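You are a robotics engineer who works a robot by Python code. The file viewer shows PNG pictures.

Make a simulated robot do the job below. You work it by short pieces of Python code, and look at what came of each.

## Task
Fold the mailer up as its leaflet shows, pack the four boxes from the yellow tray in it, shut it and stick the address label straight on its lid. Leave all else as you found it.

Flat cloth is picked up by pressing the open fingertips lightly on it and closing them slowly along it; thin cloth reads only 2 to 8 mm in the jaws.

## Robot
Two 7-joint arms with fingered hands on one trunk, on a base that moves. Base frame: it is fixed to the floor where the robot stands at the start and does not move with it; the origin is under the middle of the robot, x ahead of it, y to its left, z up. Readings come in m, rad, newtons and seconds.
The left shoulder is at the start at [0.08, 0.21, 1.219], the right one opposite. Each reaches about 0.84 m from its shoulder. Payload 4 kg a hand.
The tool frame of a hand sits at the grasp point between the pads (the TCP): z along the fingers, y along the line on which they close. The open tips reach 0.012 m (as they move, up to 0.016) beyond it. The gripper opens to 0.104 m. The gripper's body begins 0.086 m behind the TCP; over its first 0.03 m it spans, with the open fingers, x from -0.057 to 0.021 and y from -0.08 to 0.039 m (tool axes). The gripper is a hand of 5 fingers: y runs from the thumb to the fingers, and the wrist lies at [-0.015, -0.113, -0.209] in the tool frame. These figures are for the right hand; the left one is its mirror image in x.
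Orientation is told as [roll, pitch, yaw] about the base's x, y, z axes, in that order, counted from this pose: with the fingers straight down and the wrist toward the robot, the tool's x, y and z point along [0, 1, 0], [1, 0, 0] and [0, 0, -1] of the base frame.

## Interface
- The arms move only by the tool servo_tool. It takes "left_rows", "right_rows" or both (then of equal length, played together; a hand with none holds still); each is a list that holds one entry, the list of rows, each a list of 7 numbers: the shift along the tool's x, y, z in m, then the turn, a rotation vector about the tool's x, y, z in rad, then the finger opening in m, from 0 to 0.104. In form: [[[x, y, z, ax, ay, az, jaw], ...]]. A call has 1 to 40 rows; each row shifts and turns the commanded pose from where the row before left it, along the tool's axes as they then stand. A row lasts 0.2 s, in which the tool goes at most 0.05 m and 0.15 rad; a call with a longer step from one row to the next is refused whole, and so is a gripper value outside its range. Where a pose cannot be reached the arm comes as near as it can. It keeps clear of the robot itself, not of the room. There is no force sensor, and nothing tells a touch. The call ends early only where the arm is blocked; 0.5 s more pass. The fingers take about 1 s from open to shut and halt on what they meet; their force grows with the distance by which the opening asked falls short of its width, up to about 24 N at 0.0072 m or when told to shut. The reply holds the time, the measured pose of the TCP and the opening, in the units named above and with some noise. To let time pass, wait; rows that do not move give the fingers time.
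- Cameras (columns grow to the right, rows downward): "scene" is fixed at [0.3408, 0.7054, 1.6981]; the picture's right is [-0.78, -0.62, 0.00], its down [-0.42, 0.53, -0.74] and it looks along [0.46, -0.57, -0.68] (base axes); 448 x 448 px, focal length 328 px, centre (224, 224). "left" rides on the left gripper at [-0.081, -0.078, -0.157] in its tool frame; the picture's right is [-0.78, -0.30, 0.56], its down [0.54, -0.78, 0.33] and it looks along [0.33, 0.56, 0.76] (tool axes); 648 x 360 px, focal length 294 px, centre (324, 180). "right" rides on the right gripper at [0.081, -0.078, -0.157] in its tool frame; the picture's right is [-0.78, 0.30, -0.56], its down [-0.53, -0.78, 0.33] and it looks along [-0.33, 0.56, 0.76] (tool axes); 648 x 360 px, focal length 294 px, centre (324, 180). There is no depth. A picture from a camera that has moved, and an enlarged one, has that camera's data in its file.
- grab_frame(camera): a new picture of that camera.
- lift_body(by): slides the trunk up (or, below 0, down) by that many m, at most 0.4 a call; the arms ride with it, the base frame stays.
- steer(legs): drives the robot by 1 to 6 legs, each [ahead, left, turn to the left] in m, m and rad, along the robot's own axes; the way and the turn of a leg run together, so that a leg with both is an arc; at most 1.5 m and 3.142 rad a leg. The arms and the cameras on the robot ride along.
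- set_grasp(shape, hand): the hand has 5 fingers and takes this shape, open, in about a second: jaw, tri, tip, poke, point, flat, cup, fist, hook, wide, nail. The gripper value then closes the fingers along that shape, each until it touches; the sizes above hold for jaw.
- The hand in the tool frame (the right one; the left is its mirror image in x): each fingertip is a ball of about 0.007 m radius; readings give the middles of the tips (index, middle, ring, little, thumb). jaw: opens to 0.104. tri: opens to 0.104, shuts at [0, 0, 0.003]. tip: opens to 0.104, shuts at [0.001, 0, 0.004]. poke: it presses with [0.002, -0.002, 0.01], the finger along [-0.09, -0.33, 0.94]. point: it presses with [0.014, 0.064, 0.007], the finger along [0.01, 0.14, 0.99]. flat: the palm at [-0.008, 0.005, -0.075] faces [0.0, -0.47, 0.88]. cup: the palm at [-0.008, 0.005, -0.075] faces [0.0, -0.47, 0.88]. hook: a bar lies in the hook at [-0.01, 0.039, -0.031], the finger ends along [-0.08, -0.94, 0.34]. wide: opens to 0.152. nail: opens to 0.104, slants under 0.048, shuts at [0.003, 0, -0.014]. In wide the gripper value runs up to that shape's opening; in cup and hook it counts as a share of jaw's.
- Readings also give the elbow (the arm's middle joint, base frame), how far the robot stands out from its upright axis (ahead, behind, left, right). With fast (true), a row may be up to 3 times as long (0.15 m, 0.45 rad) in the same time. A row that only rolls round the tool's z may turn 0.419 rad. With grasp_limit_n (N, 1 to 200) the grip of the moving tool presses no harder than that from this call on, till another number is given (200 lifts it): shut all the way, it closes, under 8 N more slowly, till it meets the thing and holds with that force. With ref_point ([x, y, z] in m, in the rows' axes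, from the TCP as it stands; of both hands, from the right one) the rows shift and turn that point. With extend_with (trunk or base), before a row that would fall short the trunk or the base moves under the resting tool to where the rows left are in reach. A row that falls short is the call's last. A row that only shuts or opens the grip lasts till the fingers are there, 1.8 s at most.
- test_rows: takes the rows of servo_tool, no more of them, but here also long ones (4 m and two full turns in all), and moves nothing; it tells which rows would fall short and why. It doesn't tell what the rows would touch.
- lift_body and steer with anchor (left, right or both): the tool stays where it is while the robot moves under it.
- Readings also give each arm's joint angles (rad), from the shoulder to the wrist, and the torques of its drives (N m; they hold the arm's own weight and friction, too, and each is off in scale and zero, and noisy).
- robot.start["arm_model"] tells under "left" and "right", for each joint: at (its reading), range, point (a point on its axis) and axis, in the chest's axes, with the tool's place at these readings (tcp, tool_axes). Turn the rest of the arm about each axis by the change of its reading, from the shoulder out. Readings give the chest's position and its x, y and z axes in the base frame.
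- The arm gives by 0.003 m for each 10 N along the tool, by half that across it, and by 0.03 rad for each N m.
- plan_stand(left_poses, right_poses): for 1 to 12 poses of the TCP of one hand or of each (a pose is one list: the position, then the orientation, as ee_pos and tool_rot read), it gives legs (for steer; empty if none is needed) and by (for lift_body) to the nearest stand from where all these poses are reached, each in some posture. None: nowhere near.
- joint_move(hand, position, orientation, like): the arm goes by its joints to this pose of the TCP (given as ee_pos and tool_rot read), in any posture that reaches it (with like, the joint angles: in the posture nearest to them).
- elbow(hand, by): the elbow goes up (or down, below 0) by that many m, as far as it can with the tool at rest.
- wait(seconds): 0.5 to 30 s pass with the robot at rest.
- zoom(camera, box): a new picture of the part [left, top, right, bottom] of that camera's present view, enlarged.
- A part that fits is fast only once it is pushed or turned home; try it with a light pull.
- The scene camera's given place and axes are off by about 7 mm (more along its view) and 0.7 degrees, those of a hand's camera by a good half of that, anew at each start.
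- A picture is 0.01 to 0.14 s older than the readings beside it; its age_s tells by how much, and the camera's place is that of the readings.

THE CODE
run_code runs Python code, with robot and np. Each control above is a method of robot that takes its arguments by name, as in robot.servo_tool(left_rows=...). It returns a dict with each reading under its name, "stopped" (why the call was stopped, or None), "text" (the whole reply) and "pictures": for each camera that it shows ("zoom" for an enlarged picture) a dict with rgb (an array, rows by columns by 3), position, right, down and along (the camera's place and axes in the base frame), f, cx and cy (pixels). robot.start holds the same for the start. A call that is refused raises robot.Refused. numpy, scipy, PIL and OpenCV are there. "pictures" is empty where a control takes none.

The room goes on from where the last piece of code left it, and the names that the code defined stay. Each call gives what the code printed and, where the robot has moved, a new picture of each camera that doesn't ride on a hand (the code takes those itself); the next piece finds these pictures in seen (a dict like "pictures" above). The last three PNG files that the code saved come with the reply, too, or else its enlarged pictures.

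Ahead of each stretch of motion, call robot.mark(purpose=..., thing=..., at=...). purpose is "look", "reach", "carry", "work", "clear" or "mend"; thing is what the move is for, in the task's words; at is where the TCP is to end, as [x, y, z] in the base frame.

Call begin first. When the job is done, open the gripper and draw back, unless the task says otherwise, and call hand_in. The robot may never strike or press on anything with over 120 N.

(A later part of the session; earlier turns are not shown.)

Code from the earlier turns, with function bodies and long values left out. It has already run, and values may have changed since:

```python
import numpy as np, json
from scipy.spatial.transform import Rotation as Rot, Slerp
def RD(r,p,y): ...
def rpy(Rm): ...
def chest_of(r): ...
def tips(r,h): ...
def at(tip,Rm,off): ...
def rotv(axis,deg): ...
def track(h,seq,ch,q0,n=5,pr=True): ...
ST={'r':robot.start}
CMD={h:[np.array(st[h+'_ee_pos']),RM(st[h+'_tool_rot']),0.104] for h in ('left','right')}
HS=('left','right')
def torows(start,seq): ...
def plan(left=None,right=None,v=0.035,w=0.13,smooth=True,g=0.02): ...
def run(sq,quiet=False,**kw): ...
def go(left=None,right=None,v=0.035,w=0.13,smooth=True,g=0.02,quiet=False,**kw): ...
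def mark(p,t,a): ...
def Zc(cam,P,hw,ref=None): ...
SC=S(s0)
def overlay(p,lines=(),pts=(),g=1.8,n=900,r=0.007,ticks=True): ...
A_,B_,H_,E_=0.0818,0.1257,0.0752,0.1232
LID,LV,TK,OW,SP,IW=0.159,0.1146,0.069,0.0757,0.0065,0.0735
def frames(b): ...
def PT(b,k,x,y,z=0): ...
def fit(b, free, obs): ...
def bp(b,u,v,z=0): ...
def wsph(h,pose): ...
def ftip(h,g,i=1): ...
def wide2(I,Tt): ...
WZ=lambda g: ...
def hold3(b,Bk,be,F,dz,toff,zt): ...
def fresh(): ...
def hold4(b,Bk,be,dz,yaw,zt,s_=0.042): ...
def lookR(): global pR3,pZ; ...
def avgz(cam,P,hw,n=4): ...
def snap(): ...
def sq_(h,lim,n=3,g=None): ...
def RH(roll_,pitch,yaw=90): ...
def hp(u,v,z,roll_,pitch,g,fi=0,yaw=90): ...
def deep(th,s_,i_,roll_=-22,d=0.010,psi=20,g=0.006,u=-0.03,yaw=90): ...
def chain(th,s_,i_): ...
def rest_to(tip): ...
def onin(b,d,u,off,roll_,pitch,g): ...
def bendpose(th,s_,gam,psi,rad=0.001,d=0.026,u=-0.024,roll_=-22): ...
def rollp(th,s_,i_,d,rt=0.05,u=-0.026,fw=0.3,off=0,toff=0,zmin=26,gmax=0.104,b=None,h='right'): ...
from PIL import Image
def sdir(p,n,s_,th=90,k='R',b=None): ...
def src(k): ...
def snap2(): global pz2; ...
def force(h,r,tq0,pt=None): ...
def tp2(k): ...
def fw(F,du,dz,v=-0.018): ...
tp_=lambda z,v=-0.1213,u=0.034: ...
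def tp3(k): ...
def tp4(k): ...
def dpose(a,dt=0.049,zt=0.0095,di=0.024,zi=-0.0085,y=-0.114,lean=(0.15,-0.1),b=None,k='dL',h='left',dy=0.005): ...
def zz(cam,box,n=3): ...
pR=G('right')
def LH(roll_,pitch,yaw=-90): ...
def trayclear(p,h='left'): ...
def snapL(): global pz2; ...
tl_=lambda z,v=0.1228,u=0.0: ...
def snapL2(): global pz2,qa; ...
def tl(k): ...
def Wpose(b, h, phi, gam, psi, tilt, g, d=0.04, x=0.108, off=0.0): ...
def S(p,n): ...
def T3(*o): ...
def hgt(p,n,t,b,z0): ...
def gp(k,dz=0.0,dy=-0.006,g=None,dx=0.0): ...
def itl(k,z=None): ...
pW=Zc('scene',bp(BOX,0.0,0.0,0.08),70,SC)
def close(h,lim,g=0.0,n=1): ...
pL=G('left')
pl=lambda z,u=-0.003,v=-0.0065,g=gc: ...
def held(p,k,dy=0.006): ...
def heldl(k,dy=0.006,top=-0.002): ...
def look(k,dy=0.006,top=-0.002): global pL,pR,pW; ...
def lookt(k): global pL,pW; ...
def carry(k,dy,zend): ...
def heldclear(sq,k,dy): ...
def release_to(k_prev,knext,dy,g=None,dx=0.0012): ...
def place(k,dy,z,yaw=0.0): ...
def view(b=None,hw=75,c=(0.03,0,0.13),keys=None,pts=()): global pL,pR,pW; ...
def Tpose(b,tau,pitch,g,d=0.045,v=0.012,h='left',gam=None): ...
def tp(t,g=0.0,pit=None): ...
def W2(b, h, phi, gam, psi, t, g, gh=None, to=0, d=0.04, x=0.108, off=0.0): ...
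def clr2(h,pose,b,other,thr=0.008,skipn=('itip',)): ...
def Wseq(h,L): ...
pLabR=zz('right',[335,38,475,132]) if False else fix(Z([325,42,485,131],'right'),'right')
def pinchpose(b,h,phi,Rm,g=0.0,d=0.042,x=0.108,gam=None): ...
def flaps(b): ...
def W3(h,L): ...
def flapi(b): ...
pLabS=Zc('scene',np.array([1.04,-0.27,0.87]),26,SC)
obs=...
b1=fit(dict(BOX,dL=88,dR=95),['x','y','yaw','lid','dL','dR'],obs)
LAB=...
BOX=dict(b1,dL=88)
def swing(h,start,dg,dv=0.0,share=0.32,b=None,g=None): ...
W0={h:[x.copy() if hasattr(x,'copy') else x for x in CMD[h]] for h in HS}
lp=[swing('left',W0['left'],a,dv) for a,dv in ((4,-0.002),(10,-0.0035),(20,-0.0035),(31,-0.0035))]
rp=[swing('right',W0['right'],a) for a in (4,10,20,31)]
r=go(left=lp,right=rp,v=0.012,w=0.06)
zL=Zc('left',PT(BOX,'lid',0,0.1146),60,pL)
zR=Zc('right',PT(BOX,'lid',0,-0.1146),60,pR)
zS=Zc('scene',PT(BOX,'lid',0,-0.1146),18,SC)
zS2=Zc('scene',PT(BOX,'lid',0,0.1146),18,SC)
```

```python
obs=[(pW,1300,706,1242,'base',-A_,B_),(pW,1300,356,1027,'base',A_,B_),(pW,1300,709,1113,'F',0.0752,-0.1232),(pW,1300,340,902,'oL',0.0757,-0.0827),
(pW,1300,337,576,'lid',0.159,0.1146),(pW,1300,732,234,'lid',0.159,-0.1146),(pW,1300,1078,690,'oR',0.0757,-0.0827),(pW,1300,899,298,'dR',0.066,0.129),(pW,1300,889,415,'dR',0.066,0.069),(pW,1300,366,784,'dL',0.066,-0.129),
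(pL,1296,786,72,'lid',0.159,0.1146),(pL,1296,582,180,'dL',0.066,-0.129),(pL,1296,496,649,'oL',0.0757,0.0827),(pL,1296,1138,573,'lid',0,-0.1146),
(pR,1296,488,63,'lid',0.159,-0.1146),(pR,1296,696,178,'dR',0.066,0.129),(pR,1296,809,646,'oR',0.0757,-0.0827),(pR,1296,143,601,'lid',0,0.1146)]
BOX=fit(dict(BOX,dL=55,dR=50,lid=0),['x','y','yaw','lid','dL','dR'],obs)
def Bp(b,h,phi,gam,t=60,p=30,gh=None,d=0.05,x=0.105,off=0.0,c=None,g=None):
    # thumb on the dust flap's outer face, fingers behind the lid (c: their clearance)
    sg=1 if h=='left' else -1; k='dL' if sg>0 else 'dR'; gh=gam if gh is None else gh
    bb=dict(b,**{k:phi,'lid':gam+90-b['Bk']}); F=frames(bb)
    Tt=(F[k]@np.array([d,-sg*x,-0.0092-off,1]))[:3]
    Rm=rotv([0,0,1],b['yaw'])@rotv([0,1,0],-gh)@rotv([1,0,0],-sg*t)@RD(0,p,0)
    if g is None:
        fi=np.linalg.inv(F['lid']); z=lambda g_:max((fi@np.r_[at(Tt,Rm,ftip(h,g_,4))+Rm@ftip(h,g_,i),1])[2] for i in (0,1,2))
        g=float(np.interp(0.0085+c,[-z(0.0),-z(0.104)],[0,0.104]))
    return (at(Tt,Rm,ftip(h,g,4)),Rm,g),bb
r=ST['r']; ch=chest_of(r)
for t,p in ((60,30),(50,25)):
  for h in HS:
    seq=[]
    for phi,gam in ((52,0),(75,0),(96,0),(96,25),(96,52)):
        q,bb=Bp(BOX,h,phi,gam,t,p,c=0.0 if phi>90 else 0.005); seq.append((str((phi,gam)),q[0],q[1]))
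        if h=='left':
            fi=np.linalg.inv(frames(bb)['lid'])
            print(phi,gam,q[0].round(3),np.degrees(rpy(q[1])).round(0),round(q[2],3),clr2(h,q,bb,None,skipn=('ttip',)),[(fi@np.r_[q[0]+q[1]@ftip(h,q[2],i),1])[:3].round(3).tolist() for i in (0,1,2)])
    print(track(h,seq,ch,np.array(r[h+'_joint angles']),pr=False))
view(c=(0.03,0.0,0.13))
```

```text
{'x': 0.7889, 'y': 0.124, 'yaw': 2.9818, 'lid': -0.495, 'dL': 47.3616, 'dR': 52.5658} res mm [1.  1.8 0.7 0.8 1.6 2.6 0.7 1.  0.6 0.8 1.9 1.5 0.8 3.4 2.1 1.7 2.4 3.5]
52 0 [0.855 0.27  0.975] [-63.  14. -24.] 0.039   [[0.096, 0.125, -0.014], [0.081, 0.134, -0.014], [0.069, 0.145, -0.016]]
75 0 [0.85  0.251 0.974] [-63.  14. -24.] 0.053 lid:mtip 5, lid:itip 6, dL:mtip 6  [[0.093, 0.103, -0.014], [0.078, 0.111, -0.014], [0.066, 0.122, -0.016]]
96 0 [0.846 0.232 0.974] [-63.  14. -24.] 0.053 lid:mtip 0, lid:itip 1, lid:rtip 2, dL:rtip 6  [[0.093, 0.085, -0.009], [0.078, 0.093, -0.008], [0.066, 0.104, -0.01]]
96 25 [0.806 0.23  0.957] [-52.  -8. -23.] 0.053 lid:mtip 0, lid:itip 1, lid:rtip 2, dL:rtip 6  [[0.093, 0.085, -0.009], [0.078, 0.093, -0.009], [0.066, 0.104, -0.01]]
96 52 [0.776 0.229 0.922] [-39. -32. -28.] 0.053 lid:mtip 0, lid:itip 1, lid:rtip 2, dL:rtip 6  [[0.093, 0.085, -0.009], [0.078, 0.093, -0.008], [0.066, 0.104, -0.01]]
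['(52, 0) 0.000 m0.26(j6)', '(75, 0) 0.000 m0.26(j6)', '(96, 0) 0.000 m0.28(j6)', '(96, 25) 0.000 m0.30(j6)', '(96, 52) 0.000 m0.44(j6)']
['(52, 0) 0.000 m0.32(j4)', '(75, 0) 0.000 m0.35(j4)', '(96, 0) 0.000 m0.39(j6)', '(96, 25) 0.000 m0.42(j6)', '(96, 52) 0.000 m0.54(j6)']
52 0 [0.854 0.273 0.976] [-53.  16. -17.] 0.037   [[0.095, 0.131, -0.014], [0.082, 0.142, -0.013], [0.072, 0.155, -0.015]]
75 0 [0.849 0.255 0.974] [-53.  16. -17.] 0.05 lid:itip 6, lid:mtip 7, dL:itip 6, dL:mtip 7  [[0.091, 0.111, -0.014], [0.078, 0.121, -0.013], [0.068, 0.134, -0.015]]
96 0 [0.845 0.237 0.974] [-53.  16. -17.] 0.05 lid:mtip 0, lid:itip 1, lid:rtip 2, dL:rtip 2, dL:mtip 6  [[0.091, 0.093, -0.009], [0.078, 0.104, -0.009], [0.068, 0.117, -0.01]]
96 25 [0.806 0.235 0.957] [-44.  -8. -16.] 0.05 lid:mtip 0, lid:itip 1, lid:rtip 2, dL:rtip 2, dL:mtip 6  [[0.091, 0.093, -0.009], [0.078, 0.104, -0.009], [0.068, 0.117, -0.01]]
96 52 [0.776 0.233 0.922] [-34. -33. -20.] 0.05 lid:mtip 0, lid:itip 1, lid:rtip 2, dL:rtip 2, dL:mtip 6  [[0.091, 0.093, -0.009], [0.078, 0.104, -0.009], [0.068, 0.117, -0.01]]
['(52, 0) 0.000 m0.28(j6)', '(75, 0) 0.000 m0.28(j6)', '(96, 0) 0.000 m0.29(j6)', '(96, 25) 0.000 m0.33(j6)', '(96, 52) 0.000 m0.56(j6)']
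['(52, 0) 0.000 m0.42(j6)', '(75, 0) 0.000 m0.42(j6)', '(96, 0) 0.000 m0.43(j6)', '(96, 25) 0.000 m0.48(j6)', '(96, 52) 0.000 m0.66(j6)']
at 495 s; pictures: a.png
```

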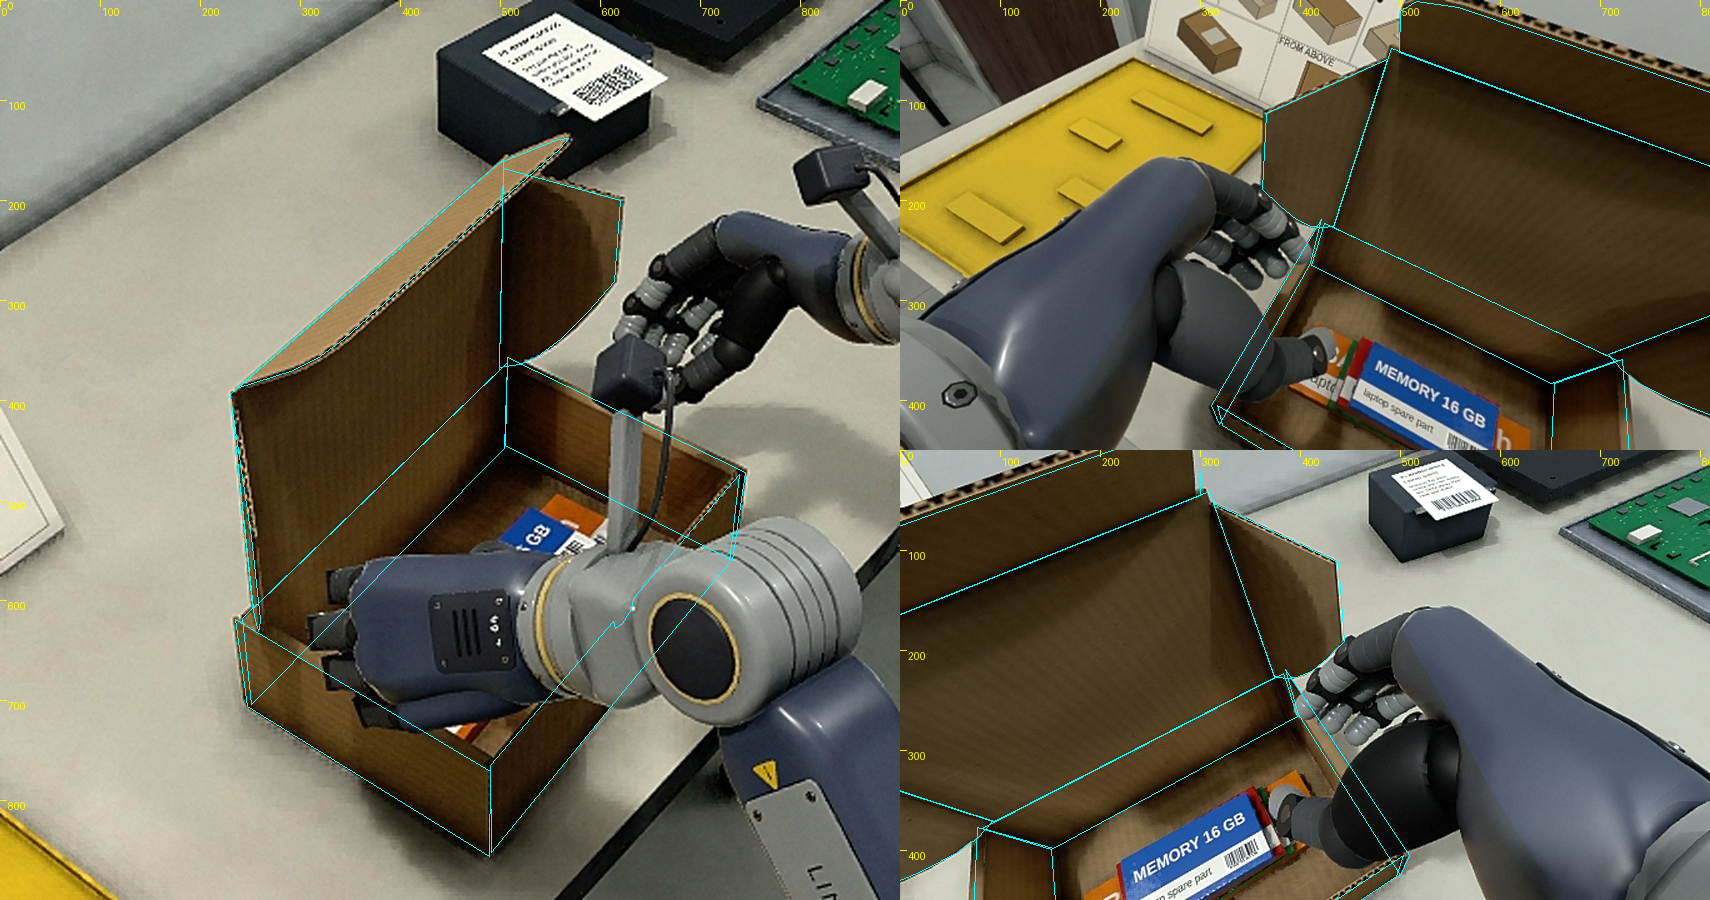

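```python
TT,PP,GG=55,28,0.052
def Bq(h,phi,gam,b=None,**kw): return Bp(b or BOX,h,phi,gam,TT,PP,g=kw.pop('g',GG),**kw)[0]
ev=rotv([0,0,1],BOX['yaw'])@np.array([0,1.,0]); eu=rotv([0,0,1],BOX['yaw'])@np.array([1.,0,0])
def slerp(Ra,Rb,t): return Slerp([0,1],Rot.from_matrix([Ra,Rb]))(t).as_matrix()
paths={}
for h,sg,k in (('left',1,'dL'),('right',-1,'dR')):
    E=Bq(h,BOX[k],0.3,off=0.004); P,Rm,g=CMD[h]
    paths[h]=[(P+sg*0.065*ev+0.005*eu+[0,0,0.015],slerp(Rm,E[1],0.45),0.045),(E[0]+sg*0.052*ev-0.03*eu+[0,0,0.005],slerp(Rm,E[1],0.9),GG),(E[0]+sg*0.03*ev+[0,0,0.003],E[1],GG),E]
sq=plan(left=paths['left'],right=paths['right'],v=0.03,w=0.13)
for i in range(len(sq['left'])):
    print(i,clr2('left',sq['left'][i],BOX,sq['right'][i],thr=0.008,skipn=()),'|',clr2('right',sq['right'][i],BOX,sq['left'][i],thr=0.008,skipn=()))
print(robot.test_rows(**{h+'_rows':[torows(CMD[h],sq[h])] for h in HS})['text'][:100])
print([ (n,c.round(3)) for n,c,r_ in wsph('left',sq['left'][-1]) if n in ('wrist','cam','mpip','lpip')])
```

```text
0   |  
1   |  
2   |  
3   |  
4   |  
5   |  
6   |  
7   |  
8   |  
9   |  
10   |  
11   |  
12 dL:ttip 4  | dR:ttip 4 
every row is in reach
left fingertips at the last pose, as now bent (base frame): [[0.886, 0.259, 0.
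[('mpip', array([0.923, 0.293, 0.971])), ('lpip', array([0.929, 0.324, 0.952])), ('wrist', array([0.853, 0.478, 1.097])), ('cam', array([0.863, 0.378, 1.149]))]
at 495 s; pictures: scene
```

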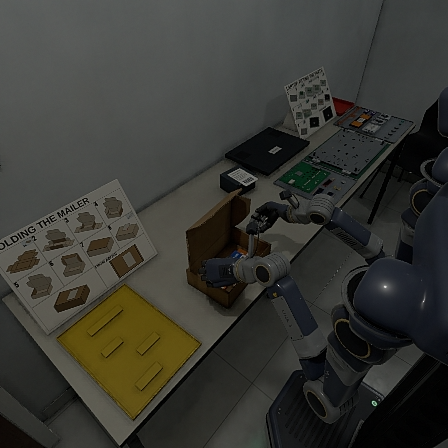

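```python
mark('mend','dust flaps',sq['left'][-1][0]); r=run(sq)
view(c=(0.03,0.0,0.13))
```

```text
left P [0.8647 0.2745 0.9744] err mm [-1.1 -0.6  1.1] rot err deg [ 0.2  0.  -0.5] gap 0.0511 q [ 0.2   0.97  0.2   0.77  0.82 -1.74 -0.04] tq [ 1.2 14.2 -0.1  6.1  0.9  0.1 -0.1]
right P [ 0.8772 -0.016   0.976 ] err mm [ 0.1 -0.2  2.7] rot err deg [ 0.2 -0.2  0. ] gap 0.051 q [ 0.33  1.13 -0.38  0.51  1.31 -1.6  -0.1 ] tq [ 0.5 17.5  1.1  3.9  0.8  0.3 -0.1]
at 498 s; pictures: scene, a.png
```

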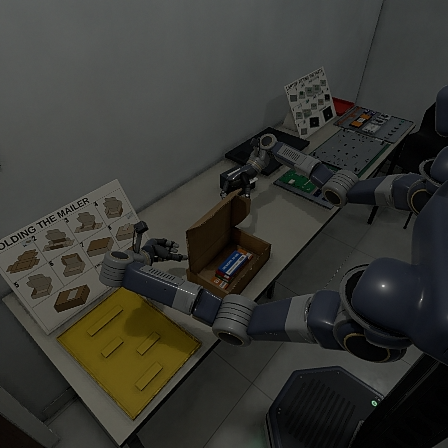

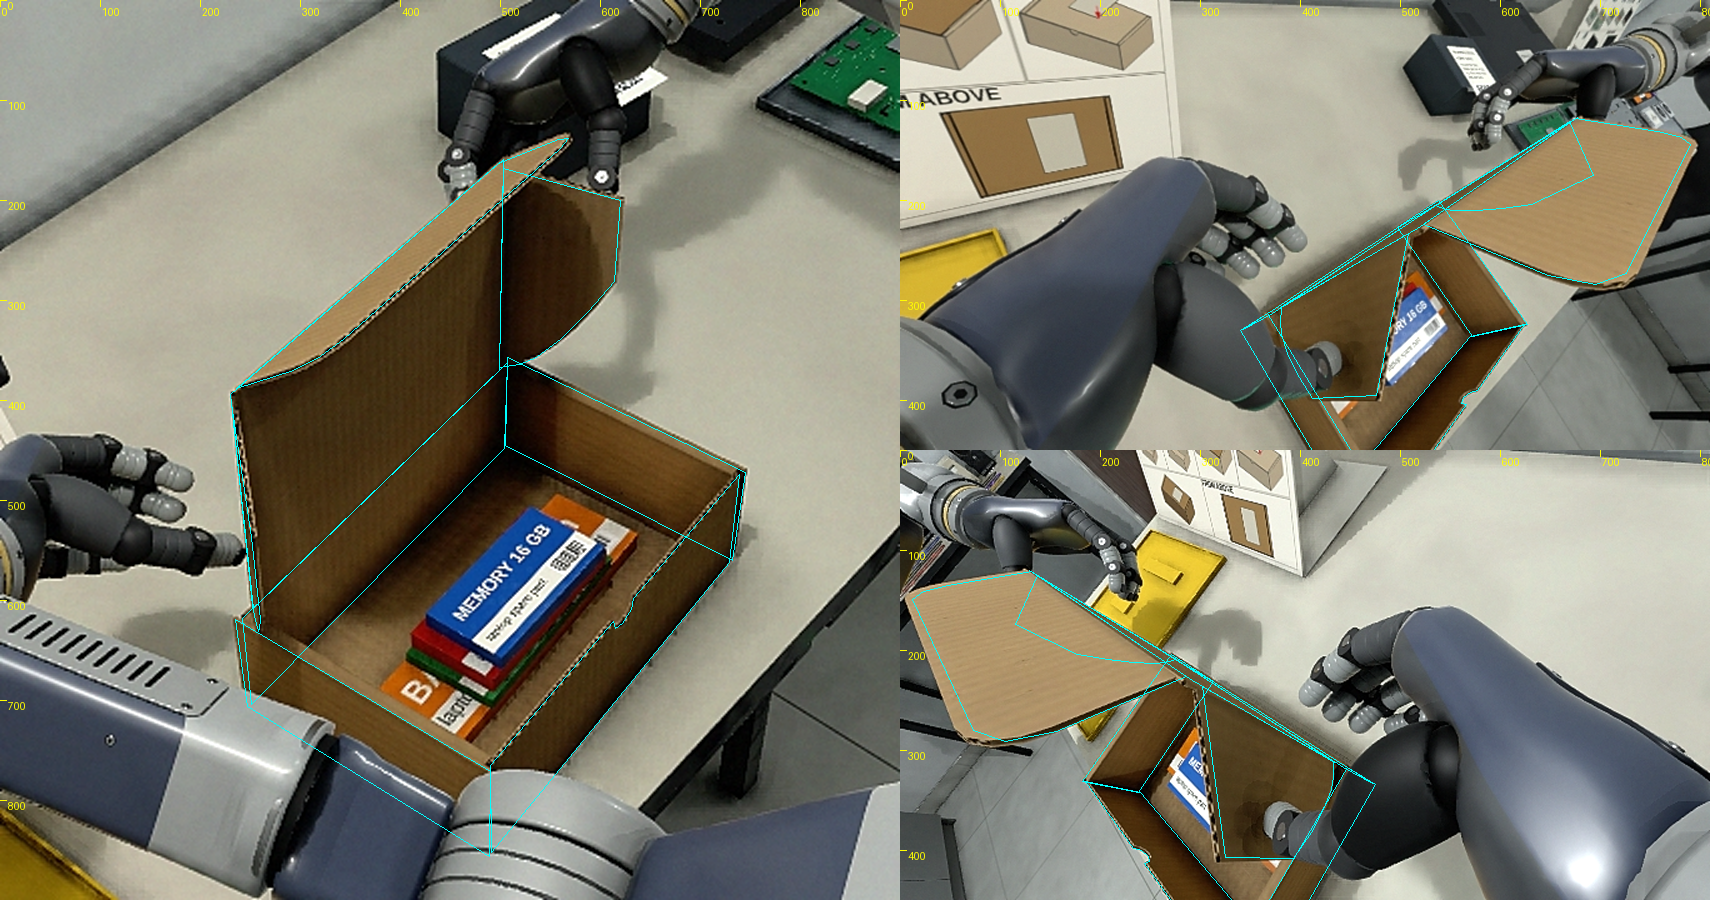

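```python
mark('work','dust flaps',Bq('left',98,0.3,d=0.047)[0])
def fold(h,k): 
    a=np.linspace(BOX[k]+4,98,5); return [Bq(h,p,0.3,d=dd) for p,dd in zip(a,np.linspace(0.05,0.047,5))]
r=go(left=fold('left','dL'),right=fold('right','dR'),v=0.008)
def flapt(b):
    b=dict(b)
    for h,k,sg in (('left','dL',1),('right','dR',-1)):
        t=tips(ST['r'],h); f=np.linalg.inv(frames(b)['lid']); c=(f@np.r_[t[4],1])[:3]; rr=np.hypot(c[2],sg*c[1]-LV)
        b[k]=float(np.degrees(np.arctan2(c[2],sg*c[1]-LV)+np.arcsin(0.0088/rr))); print(h,c.round(4),round(b[k],1),rr.round(4),'fingers',[(f@np.r_[t[i],1])[:3].round(4).tolist() for i in (0,1)])
    return b
view(flapt(BOX),c=(0.03,0.0,0.13))
```

```text
left P [0.8483 0.2332 0.973 ] err mm [ 0.3  0.1 -0.2] rot err deg [ 0.2  0.1 -0.4] gap 0.0526 q [ 0.12  0.87  0.2   0.95  0.83 -1.74  0.05] tq [-0.  13.5 -0.4  6.1  1.3  0.3 -0. ]
right P [0.8591 0.0211 0.9735] err mm [ 0.1 -0.5  0.3] rot err deg [ 0.1 -0.2  0.3] gap 0.052 q [ 0.31  1.01 -0.38  0.73  1.29 -1.58  0.02] tq [-0.6 15.4  1.1  4.4  1.   0.4  0.1]
left [0.1043 0.1177 0.0466] 97.1 0.0467 fingers [[0.0905, 0.0861, -0.0116], [0.0771, 0.0963, -0.0109]]
right [ 0.1053 -0.1178  0.0461] 97.0 0.0462 fingers [[0.0915, -0.0863, -0.0113], [0.0782, -0.0972, -0.0127]]
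at 500 s; pictures: scene, a.png
```

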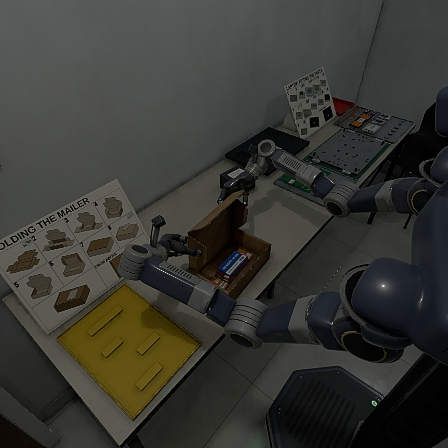

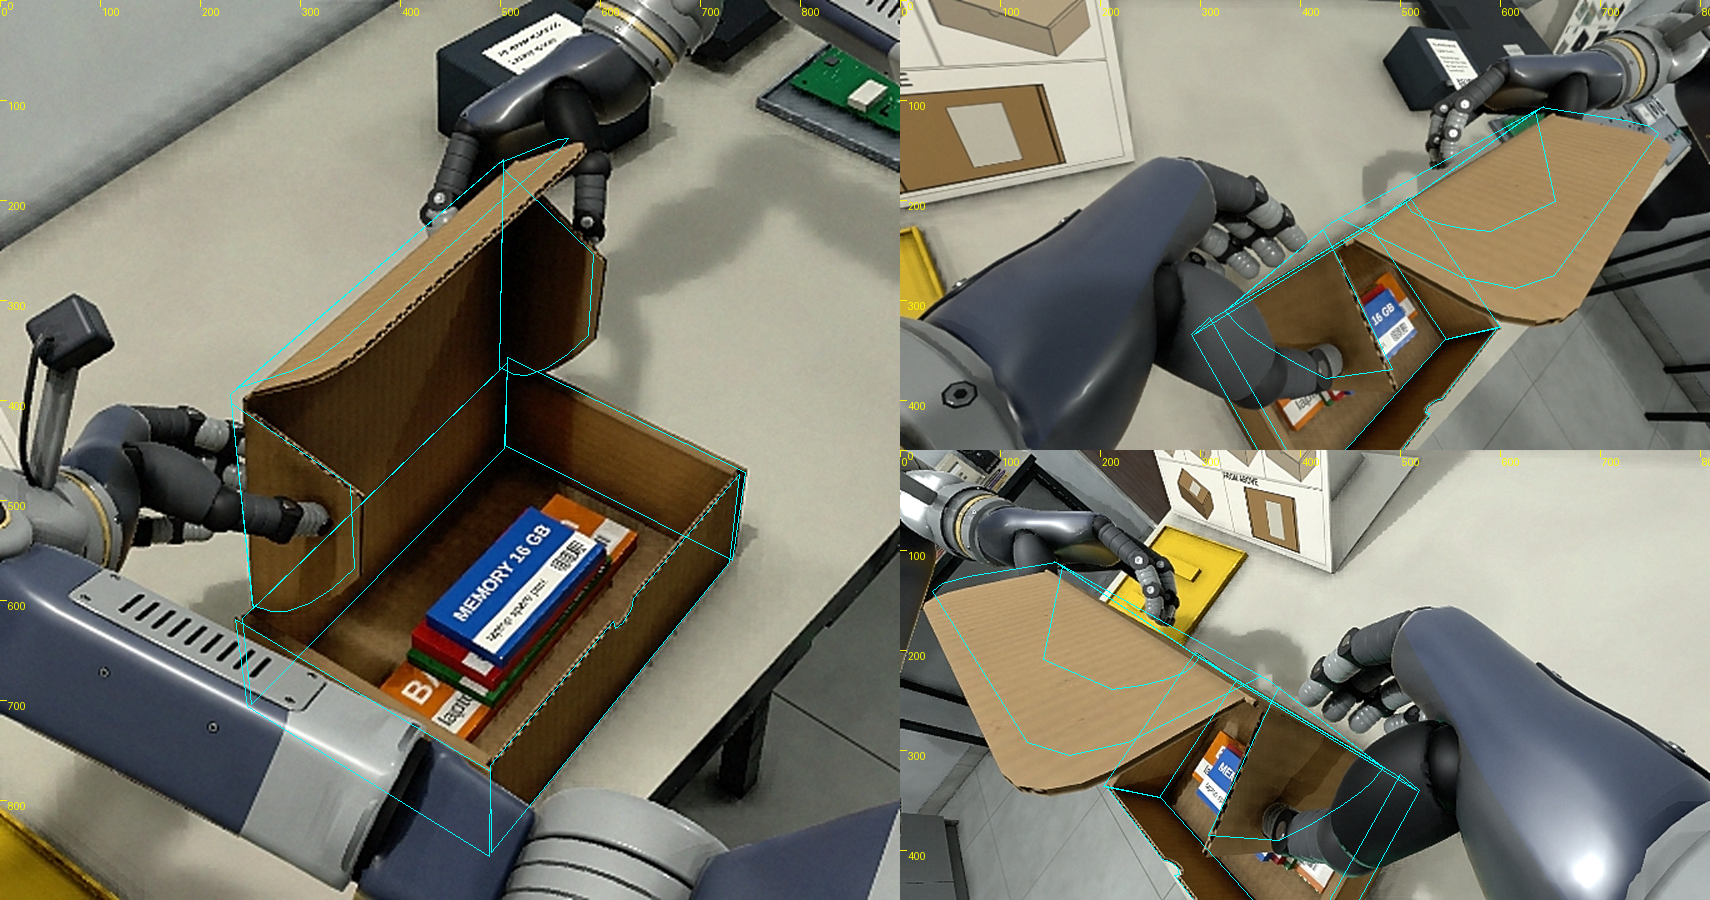

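```python
mark('work','lid',Bq('left',98,52,d=0.047)[0])
r=go(left=[Bq('left',98,a,d=0.047) for a in (7,14,21,28)],right=[Bq('right',98,a,d=0.047) for a in (7,14,21,28)],v=0.011,w=0.08)
view(flapt(dict(BOX,lid=27.2)),c=(0.03,0.0,0.13))
```

```text
left P [0.8029 0.2309 0.9556] err mm [-1.9  0.1  1. ] rot err deg [ 0.2  0.1 -0.1] gap 0.0526 q [ 0.07  0.52  0.25  1.41  0.96 -1.56 -0.26] tq [ 0.   9.8 -1.5  4.8  0.8 -0.1 -0.1]
right P [0.8162 0.0194 0.9562] err mm [0.4 0.  1.6] rot err deg [-0.  -0.2  0.1] gap 0.0523 q [ 0.46  0.64 -0.38  1.25  1.29 -1.41 -0.26] tq [-0.4 11.4  0.8  3.7  0.8  0.6 -0. ]
left [0.1068 0.117  0.0482] 97.6 0.0482 fingers [[0.092, 0.0861, -0.0119], [0.079, 0.0965, -0.0094]]
right [ 0.1058 -0.1171  0.0468] 97.7 0.0468 fingers [[0.0923, -0.0858, -0.0124], [0.079, -0.0968, -0.0137]]
at 502 s; pictures: scene, a.png
```

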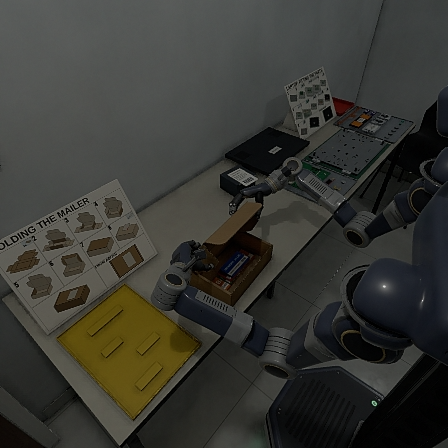

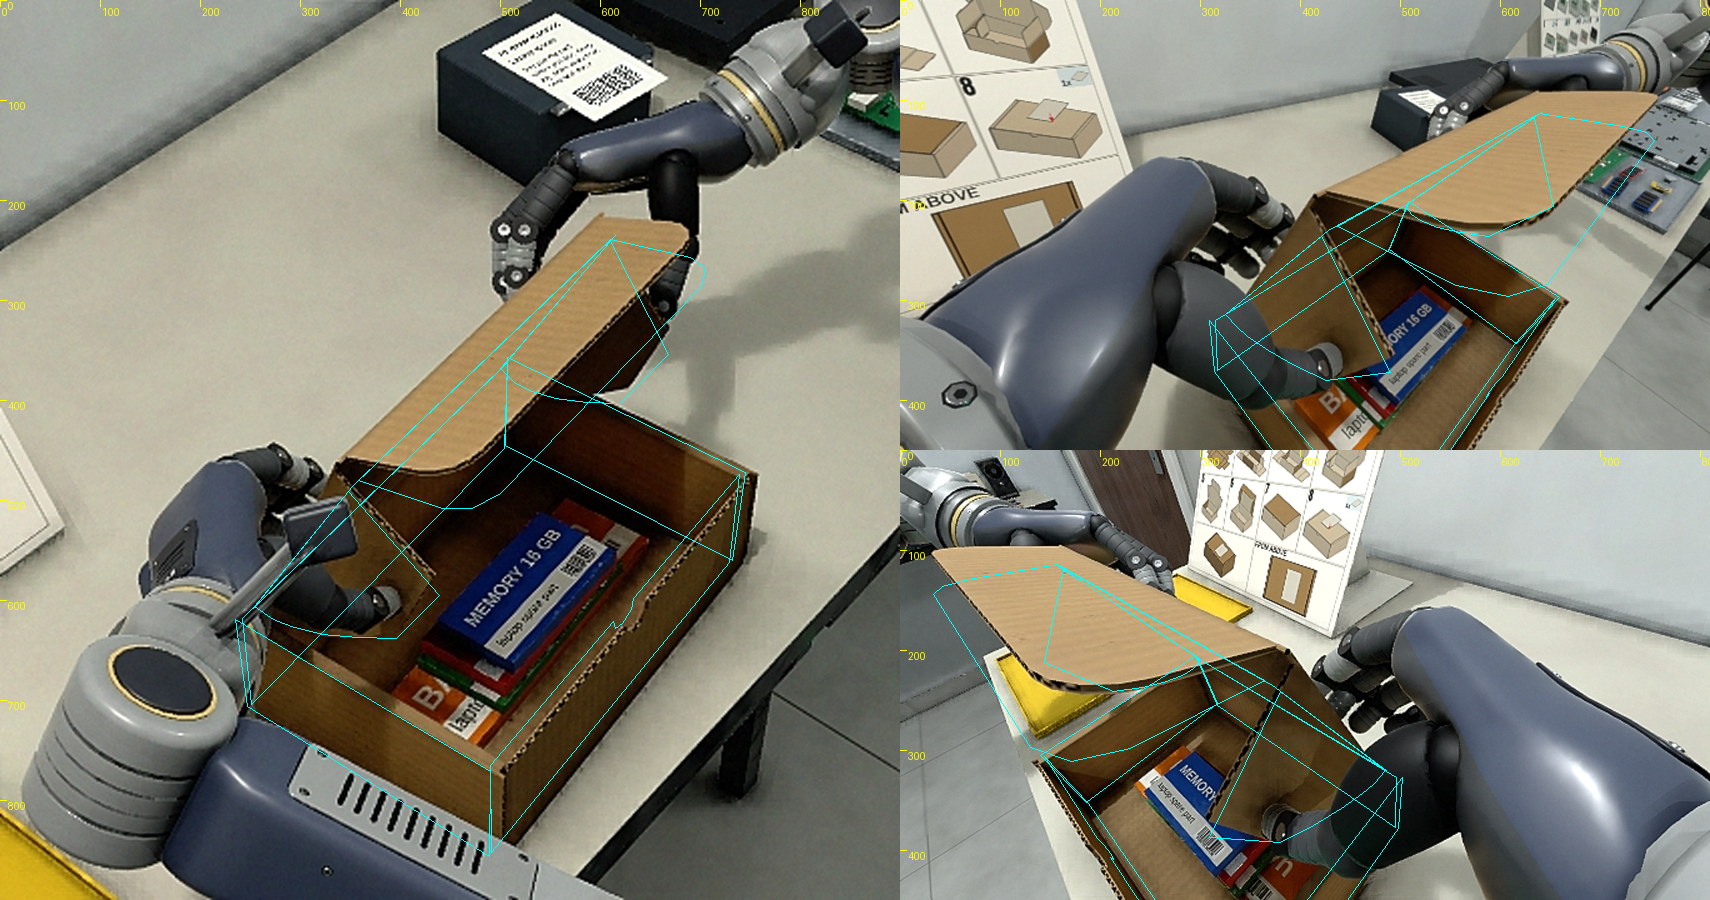

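```python
Image.fromarray(overlay(pW,[],[],n=1300,g=3.0)).save('a.png')
Image.fromarray(np.vstack([overlay(pL,[],[],n=1296,g=2.2),overlay(pR,[],[],n=1296,g=2.0)])).save('b.png')
zL=Zc('left',PT(BOX,'lid',0,-0.1146),60,pL); zR=Zc('right',PT(BOX,'lid',0,0.1146),60,pR)
zS=Zc('scene',bp(BOX,0.03,-0.115,0.085),20,SC); zS2=Zc('scene',bp(BOX,0.03,0.115,0.085),20,SC)
Image.fromarray(np.vstack([np.hstack([overlay(q,[],[],n=864,g=3.2) for q in (zL,zR)]),np.hstack([overlay(q,[],[],n=864,g=4) for q in (zS2,zS)])])).save('c.png')
```

```text
at 502 s; pictures: a.png, b.png, c.png
```

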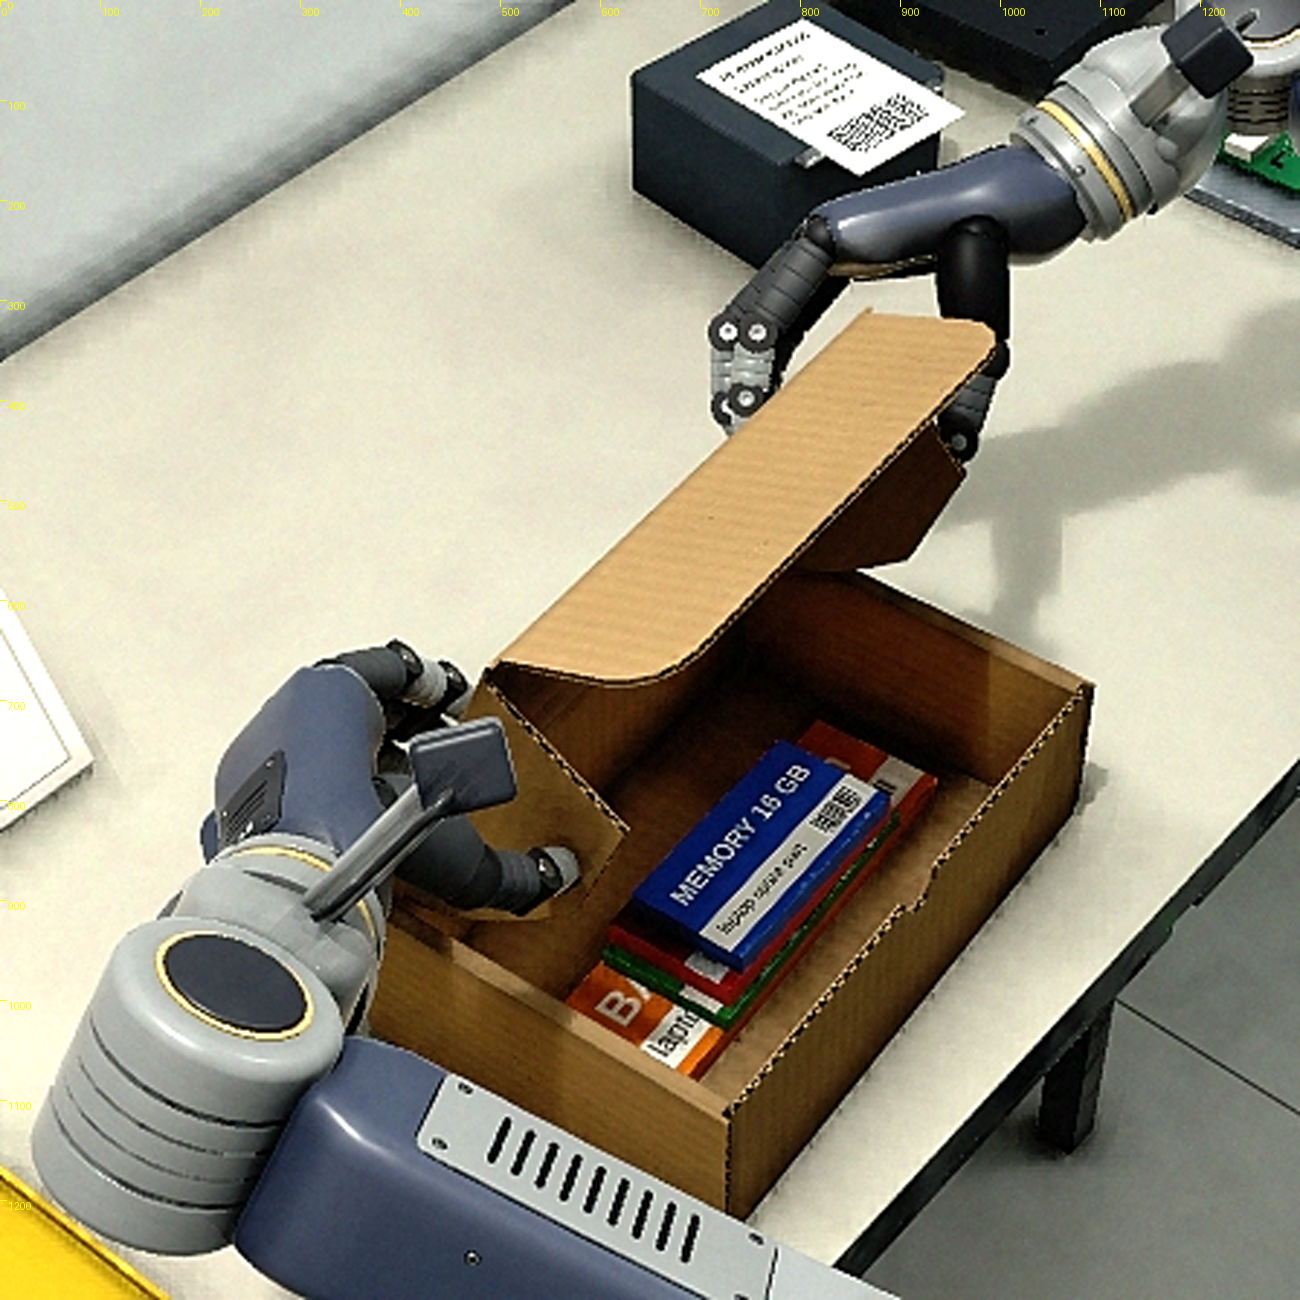

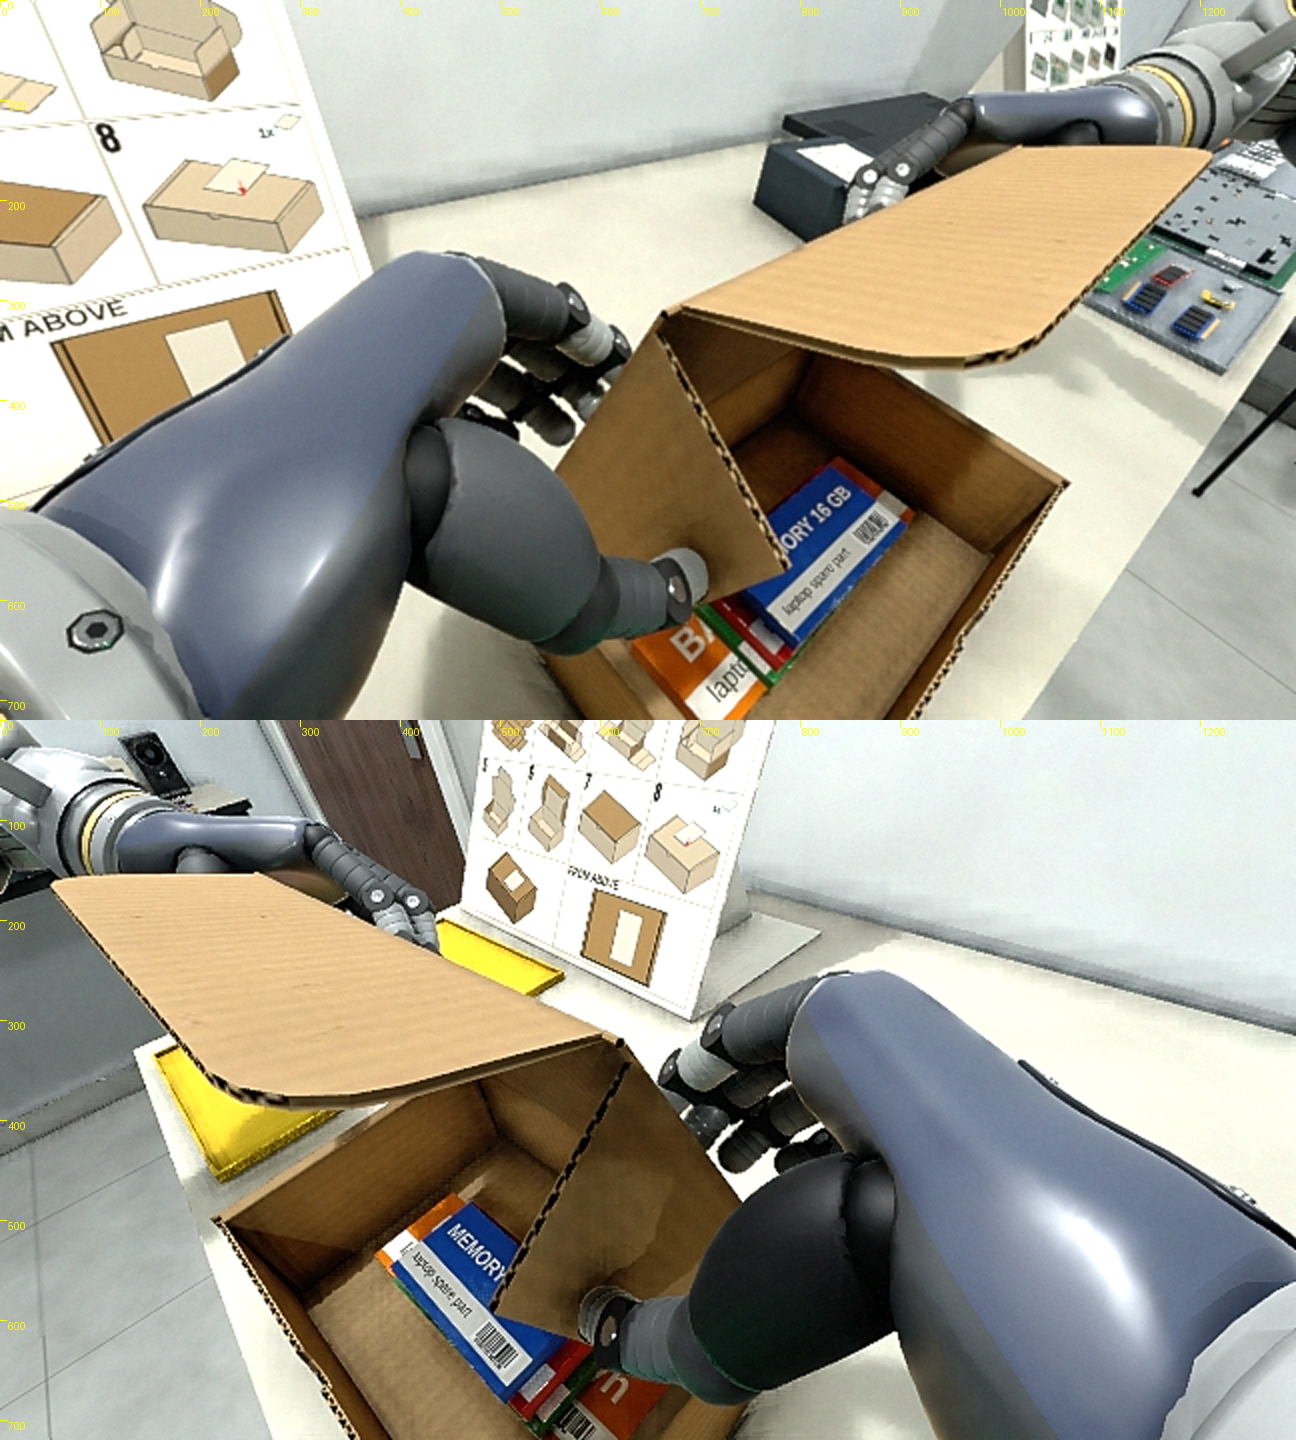

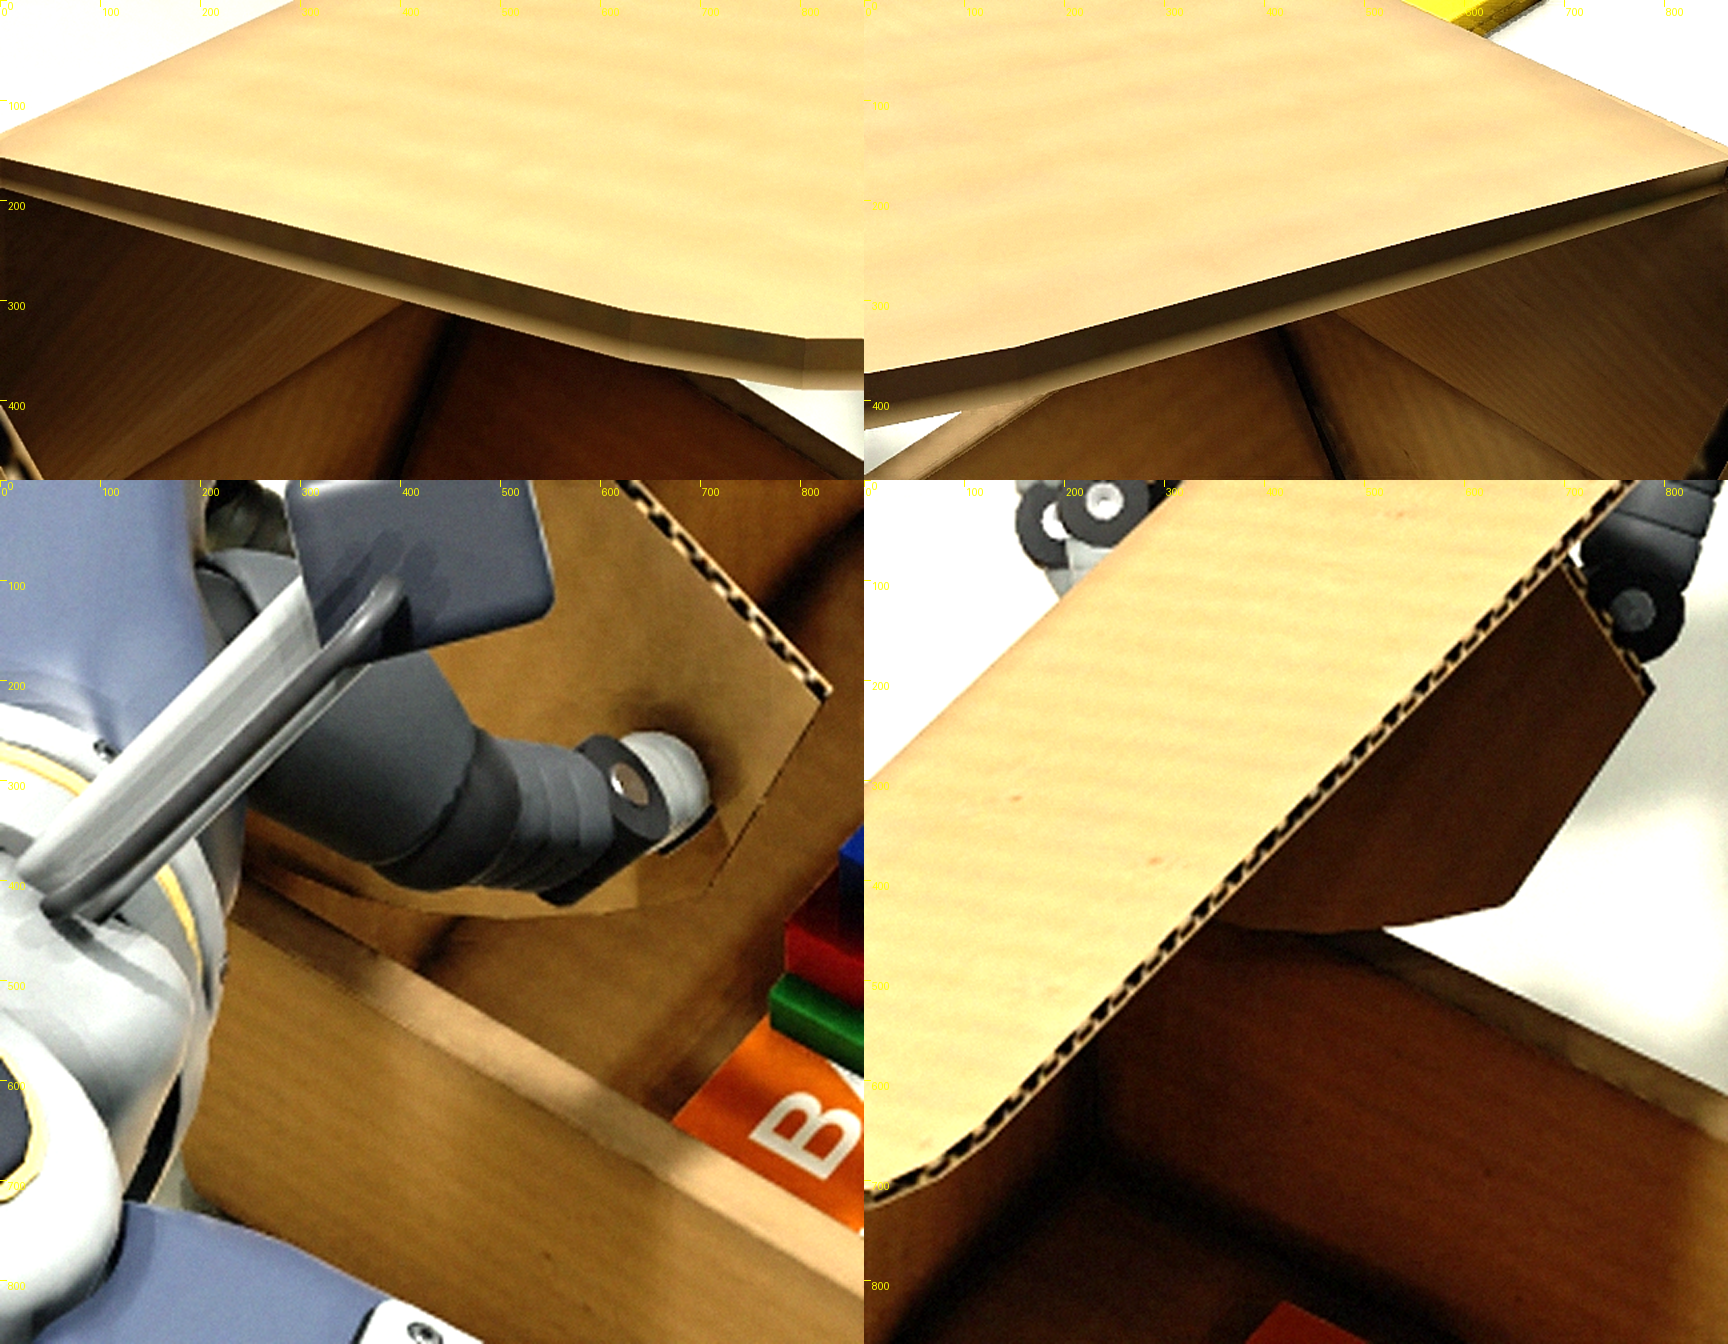

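```python
obs=[(pW,1300,728,1113,'F',0.0752,-0.1232),(pW,1300,1094,686,'oR',0.0757,-0.0827),(pW,1300,1078,806,'base',-A_,-B_),(zS2,864,205,715,'base',A_,B_),
(pW,1300,488,668,'lid',0.159,0.1146),(pW,1300,868,310,'lid',0.159,-0.1146),(pW,1300,965,470,'dR',0.066,0.129),(pW,1300,907,560,'dR',0.066,0.069),(pW,1300,627,829,'dL',0.066,-0.129),
(pL,1296,665,315,'lid',0.159,0.1146),(pL,1296,787,567,'dL',0.066,-0.129),(pL,1296,1069,483,'oR',0.0757,-0.0827),(pL,1296,1018,147,'lid',0.159,-0.1146),
(pR,1296,621,319,'lid',0.159,-0.1146),(pR,1296,496,591,'dR',0.066,0.129),(pR,1296,214,500,'oL',0.0757,0.0827),(pR,1296,259,154,'lid',0.159,0.1146)]
b1=fit(dict(BOX,dL=97,dR=97,lid=22),['x','y','z','yaw','lid','dL','dR','tilt','Bk'],obs)
b1=fit(dict(BOX,dL=97,dR=97,lid=22),['x','y','yaw','lid','dL','dR'],obs); flapt(b1)
view(b1,c=(0.03,0.0,0.13))
```

```text
{'x': 0.7816, 'y': 0.1222, 'z': 0.8019, 'yaw': 3.2187, 'lid': 18.6669, 'dL': 94.6221, 'dR': 96.1409, 'tilt': -0.0911, 'Bk': 91.8849} res mm [0.8 0.4 3.3 1.5 0.4 0.7 1.3 1.2 0.7 0.7 0.7 1.1 1.6 1.4 0.5 2.2 0.2]
{'x': 0.7814, 'y': 0.1218, 'yaw': 3.1947, 'lid': 19.904, 'dL': 95.0038, 'dR': 96.0942} res mm [1.2 0.4 3.7 1.2 0.4 0.4 1.7 0.6 0.7 0.7 0.8 0.4 2.5 2.4 1.1 1.8 1.2]
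left [0.097  0.1189 0.0539] 94.9 0.054 fingers [[0.09, 0.0877, -0.0075], [0.0768, 0.0981, -0.0067]]
right [ 0.0965 -0.1153  0.0532] 98.8 0.0532 fingers [[0.0906, -0.0842, -0.0073], [0.0776, -0.0952, -0.0103]]
at 502 s; pictures: a.png
```

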